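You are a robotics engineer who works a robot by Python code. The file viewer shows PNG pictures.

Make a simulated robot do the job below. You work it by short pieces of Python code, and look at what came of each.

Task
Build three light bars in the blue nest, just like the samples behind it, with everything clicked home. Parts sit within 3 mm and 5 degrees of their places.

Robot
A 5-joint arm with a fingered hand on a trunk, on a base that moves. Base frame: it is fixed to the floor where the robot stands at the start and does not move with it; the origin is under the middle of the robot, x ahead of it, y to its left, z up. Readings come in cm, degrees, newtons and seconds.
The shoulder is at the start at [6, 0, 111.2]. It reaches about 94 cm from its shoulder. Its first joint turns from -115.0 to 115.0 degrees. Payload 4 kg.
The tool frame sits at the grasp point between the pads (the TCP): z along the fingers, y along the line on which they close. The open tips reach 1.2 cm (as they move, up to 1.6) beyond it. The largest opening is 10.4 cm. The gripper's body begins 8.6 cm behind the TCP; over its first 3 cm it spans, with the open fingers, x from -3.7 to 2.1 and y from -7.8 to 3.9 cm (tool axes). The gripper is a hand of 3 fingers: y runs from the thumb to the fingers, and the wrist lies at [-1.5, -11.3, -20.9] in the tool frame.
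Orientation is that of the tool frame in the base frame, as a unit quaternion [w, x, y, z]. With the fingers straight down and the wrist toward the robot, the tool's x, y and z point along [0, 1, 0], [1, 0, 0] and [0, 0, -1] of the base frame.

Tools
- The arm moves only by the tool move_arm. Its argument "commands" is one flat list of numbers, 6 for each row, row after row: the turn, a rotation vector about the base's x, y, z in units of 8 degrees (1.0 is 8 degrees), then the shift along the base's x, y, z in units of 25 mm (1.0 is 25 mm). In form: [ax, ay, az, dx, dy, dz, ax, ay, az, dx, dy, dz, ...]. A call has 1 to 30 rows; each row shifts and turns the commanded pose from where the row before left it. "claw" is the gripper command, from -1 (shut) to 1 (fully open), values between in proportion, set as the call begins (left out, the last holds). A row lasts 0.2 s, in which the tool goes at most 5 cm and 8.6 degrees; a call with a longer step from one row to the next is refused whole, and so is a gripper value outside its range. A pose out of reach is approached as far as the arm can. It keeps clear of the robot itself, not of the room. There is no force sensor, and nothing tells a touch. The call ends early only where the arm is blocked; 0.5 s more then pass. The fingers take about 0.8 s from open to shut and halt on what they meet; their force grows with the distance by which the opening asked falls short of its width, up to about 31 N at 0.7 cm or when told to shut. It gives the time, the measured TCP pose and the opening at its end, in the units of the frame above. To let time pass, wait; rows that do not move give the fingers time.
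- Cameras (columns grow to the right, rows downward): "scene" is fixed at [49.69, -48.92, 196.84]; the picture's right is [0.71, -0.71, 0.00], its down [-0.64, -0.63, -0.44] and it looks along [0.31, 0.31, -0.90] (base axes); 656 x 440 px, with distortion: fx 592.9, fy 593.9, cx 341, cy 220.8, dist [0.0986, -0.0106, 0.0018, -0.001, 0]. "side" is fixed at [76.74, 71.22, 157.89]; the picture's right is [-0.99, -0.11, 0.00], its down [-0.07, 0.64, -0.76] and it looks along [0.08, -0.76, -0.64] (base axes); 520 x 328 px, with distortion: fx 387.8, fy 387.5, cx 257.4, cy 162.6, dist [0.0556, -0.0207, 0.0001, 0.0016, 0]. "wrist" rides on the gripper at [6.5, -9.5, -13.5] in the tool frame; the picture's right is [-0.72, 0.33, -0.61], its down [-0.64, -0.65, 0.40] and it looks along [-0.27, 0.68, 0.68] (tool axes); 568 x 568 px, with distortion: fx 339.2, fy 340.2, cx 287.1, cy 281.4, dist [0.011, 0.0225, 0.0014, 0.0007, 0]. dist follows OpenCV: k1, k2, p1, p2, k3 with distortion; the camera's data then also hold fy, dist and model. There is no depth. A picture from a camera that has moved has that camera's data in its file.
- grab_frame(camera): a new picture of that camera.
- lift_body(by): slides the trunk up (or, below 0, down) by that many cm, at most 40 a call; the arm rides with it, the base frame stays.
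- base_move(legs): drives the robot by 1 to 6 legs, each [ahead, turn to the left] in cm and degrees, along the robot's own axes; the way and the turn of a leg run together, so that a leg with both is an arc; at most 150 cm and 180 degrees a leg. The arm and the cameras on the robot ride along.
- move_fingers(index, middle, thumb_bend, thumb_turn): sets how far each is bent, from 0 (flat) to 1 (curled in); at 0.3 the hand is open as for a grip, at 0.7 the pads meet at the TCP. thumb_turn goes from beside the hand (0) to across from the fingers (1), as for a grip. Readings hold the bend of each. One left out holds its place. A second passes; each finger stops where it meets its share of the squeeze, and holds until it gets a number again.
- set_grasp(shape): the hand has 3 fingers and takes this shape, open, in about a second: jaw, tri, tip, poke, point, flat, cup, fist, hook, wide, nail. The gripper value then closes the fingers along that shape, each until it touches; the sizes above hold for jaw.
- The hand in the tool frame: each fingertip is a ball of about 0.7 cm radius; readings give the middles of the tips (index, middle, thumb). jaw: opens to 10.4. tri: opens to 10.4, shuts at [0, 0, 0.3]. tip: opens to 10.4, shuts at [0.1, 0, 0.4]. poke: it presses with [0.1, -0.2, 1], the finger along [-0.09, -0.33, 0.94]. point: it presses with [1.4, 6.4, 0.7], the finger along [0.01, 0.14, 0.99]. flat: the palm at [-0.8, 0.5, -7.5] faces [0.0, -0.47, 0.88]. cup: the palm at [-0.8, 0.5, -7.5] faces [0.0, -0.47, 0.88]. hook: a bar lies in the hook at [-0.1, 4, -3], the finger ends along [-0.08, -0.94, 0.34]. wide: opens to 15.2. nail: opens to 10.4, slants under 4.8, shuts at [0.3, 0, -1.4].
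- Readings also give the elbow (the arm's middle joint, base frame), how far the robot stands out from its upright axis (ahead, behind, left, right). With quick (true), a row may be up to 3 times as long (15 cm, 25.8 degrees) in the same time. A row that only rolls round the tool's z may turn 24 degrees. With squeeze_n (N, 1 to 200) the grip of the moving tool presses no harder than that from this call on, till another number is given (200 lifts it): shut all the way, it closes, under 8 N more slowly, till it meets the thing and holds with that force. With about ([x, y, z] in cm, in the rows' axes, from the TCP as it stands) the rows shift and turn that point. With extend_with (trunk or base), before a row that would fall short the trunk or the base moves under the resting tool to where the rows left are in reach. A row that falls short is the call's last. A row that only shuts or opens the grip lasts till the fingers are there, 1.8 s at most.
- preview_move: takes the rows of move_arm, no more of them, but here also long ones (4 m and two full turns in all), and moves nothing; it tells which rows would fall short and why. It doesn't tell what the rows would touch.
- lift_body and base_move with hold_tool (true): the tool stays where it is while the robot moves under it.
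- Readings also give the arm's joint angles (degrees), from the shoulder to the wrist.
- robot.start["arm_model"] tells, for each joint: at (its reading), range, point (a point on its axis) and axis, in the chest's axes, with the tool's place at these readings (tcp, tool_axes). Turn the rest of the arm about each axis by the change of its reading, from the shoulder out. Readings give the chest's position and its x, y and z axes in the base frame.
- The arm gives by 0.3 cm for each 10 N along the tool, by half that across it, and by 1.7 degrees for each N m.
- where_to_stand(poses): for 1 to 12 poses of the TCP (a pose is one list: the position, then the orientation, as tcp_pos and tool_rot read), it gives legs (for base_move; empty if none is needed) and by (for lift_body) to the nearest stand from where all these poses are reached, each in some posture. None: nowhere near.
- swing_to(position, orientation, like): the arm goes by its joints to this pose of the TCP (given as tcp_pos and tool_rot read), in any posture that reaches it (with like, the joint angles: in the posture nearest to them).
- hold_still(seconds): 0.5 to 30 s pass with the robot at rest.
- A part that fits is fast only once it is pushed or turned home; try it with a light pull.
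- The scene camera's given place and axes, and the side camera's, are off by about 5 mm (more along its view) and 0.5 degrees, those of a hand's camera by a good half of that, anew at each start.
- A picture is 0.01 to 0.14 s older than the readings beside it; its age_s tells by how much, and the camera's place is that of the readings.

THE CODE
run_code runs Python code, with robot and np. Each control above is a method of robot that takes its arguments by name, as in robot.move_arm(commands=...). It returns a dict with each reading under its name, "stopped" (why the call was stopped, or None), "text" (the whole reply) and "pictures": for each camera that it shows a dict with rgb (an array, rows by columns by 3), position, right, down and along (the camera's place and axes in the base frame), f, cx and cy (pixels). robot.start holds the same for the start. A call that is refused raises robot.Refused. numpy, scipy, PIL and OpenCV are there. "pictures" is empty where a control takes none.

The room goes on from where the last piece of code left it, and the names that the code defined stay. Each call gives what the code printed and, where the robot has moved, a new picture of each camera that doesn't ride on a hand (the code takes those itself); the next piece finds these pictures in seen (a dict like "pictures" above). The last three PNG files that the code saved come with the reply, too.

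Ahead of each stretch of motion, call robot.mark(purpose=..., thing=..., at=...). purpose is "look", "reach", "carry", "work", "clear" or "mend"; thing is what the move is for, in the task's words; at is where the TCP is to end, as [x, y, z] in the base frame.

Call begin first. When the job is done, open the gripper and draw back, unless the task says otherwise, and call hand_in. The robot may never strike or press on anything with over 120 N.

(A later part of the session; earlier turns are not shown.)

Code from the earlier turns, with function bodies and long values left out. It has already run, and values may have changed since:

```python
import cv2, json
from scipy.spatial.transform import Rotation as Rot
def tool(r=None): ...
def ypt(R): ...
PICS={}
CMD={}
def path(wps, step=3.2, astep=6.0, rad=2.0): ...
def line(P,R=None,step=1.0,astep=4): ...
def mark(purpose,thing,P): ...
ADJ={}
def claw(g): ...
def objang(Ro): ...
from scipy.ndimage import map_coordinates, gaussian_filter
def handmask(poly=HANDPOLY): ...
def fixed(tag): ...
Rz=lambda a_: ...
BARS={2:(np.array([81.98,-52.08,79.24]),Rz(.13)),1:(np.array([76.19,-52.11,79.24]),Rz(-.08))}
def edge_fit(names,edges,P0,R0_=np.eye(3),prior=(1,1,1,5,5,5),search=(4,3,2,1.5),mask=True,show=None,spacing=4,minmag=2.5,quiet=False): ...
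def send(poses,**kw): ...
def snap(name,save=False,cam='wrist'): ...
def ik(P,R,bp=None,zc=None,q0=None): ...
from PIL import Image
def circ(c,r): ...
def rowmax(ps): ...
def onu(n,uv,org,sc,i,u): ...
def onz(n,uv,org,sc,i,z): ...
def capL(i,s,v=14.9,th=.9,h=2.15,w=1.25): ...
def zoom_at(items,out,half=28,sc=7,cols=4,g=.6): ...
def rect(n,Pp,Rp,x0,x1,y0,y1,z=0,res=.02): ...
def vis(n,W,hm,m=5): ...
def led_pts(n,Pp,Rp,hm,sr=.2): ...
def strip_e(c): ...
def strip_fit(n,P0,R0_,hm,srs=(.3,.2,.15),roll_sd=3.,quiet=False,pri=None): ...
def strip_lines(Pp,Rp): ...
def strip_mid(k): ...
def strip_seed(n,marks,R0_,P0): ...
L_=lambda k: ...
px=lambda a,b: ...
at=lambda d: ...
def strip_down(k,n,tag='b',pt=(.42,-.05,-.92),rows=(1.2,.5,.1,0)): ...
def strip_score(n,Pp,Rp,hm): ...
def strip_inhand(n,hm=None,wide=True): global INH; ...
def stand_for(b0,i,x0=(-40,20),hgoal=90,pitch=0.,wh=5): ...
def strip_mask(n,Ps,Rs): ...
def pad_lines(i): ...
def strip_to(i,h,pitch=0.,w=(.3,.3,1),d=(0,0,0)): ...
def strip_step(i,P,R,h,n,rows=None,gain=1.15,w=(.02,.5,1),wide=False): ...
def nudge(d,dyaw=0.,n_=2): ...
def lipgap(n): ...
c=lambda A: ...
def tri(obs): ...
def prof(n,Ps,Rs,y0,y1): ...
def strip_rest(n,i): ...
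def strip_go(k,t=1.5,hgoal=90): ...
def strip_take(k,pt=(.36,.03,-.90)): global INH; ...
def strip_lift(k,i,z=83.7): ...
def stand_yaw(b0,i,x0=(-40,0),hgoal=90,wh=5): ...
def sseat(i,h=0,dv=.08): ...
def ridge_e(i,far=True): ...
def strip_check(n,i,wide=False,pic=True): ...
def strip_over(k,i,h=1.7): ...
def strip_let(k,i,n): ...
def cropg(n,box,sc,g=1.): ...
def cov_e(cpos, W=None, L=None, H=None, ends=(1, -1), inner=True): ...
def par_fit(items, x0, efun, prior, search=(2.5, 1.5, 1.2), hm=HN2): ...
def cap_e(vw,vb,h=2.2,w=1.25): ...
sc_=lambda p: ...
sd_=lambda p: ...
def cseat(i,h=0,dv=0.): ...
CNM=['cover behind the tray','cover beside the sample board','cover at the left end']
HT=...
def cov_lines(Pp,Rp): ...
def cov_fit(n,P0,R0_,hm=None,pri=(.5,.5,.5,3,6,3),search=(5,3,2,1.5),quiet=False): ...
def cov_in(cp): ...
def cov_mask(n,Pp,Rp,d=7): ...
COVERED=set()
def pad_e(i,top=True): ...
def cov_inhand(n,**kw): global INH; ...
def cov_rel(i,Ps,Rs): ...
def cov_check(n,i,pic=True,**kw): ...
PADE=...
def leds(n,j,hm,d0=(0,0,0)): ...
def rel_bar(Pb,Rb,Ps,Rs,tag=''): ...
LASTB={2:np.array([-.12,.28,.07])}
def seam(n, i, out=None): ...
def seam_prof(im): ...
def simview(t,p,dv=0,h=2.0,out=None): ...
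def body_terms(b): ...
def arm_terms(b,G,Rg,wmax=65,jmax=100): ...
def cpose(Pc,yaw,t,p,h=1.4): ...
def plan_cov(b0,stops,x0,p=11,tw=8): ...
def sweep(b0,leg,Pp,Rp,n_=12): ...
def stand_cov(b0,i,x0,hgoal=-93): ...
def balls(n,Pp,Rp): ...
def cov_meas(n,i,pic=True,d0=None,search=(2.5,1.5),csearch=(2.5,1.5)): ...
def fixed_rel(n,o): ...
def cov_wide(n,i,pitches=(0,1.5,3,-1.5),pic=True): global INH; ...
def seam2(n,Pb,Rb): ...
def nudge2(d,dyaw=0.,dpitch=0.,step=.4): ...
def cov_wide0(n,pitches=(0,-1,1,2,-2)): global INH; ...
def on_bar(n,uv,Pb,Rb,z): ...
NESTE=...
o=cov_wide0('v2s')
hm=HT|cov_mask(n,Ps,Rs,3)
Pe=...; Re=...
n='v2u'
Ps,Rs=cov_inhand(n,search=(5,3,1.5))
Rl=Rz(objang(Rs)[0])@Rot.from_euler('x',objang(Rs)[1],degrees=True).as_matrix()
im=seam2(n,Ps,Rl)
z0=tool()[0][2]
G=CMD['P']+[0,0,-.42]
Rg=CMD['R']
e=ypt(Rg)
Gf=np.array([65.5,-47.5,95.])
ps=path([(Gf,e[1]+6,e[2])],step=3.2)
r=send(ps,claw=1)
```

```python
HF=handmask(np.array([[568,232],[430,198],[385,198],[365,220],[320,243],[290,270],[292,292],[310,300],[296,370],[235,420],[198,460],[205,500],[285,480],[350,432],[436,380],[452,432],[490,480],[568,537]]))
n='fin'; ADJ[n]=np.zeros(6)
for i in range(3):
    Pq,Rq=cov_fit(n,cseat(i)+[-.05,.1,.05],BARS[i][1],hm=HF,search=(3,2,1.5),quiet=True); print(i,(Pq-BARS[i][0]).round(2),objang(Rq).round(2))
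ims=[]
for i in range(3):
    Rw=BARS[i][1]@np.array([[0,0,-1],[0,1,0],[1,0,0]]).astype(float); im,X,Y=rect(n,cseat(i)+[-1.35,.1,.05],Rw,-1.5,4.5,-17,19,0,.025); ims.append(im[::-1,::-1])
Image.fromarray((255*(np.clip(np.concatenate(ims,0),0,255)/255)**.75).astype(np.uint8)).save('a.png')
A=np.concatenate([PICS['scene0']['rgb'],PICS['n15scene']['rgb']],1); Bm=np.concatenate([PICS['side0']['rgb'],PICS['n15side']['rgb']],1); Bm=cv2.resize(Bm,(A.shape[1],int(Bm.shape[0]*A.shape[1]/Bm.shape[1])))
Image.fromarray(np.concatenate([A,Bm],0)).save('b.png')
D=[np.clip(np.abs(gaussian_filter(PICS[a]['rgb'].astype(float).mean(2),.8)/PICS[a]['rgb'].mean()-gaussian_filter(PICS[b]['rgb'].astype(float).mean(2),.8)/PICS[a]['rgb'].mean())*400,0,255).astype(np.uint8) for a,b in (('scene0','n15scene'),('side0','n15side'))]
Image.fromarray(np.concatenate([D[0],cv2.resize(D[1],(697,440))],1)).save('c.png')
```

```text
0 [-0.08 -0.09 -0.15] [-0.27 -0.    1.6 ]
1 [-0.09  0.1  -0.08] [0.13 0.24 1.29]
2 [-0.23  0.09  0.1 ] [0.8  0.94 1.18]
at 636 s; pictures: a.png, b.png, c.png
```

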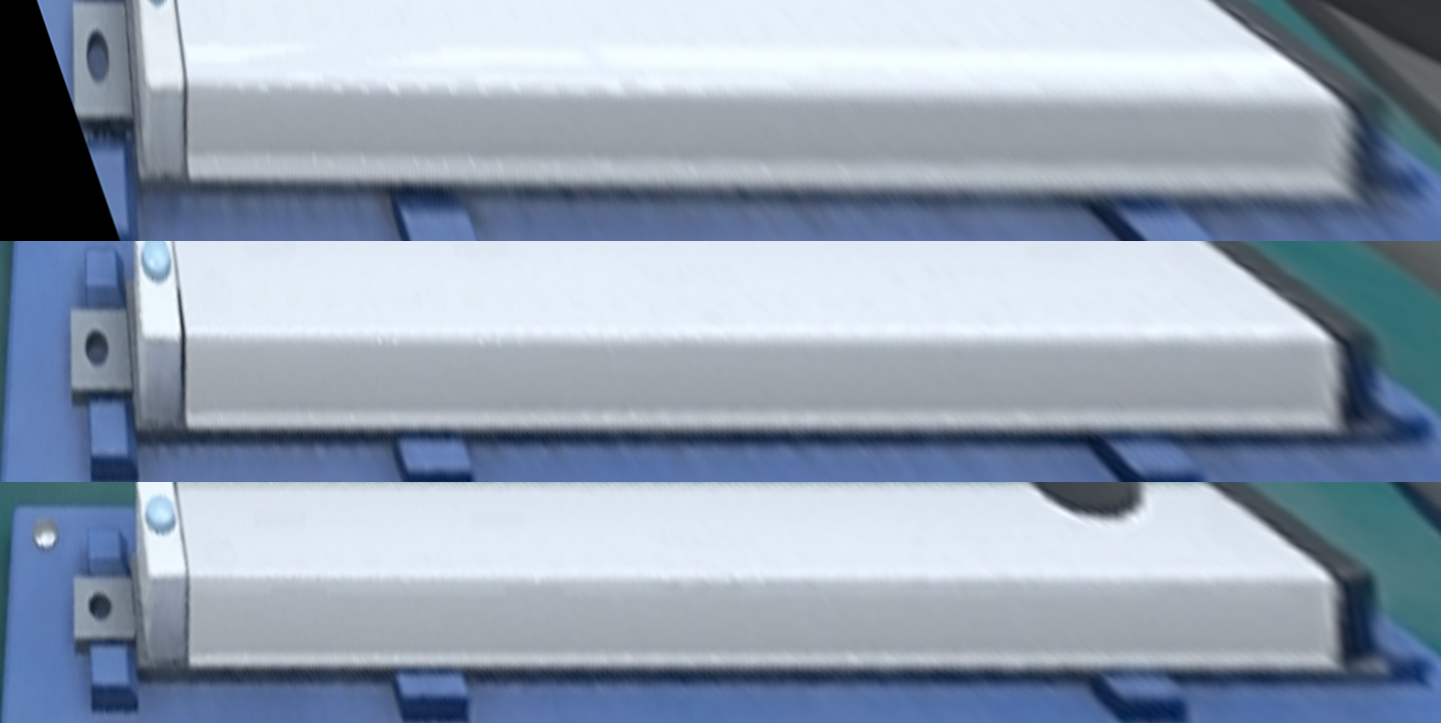

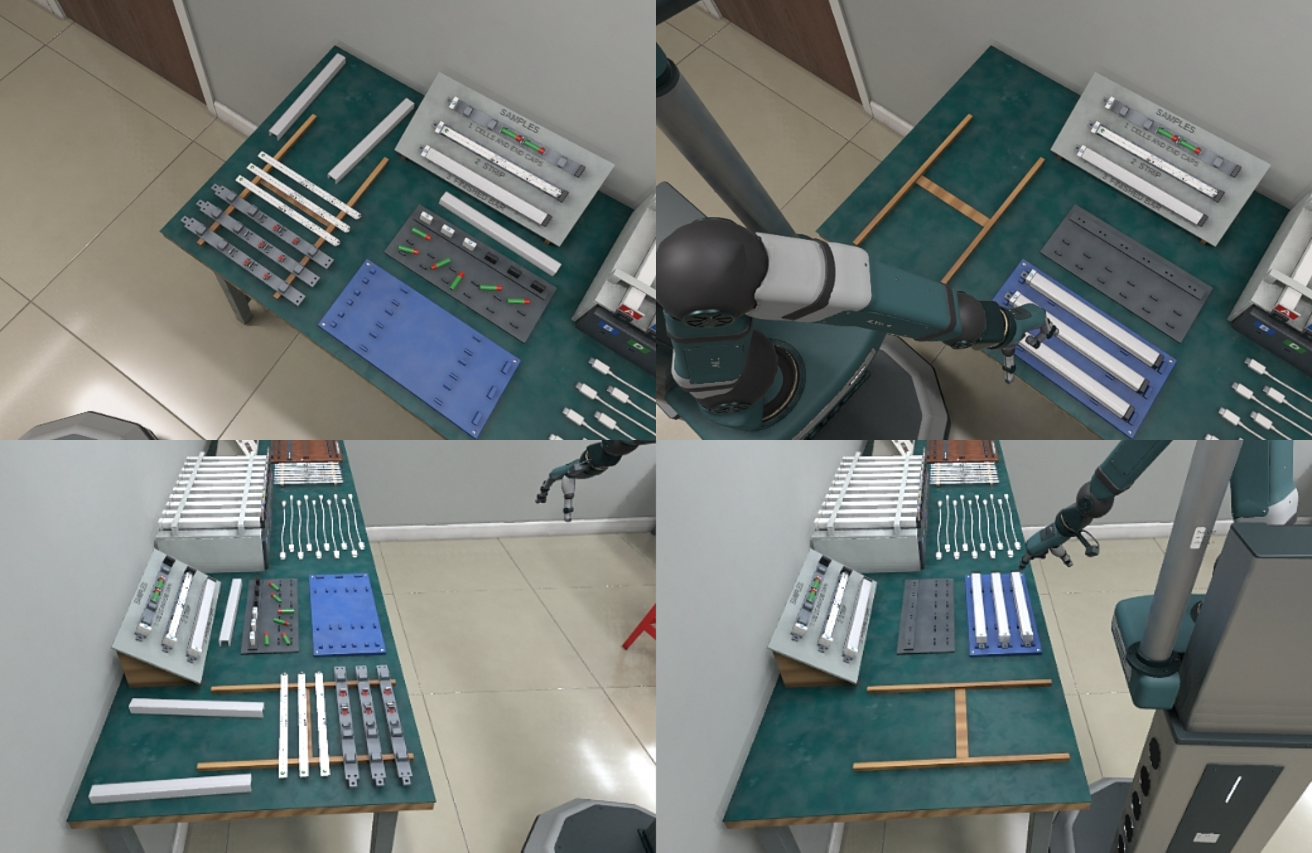

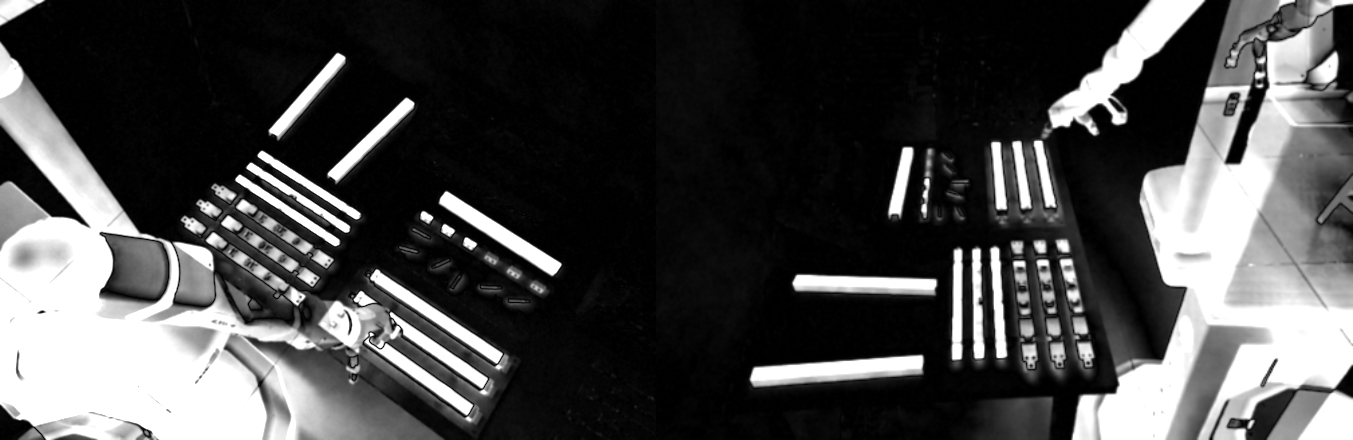

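Request:
hand_in()

```text
Handed in.
```

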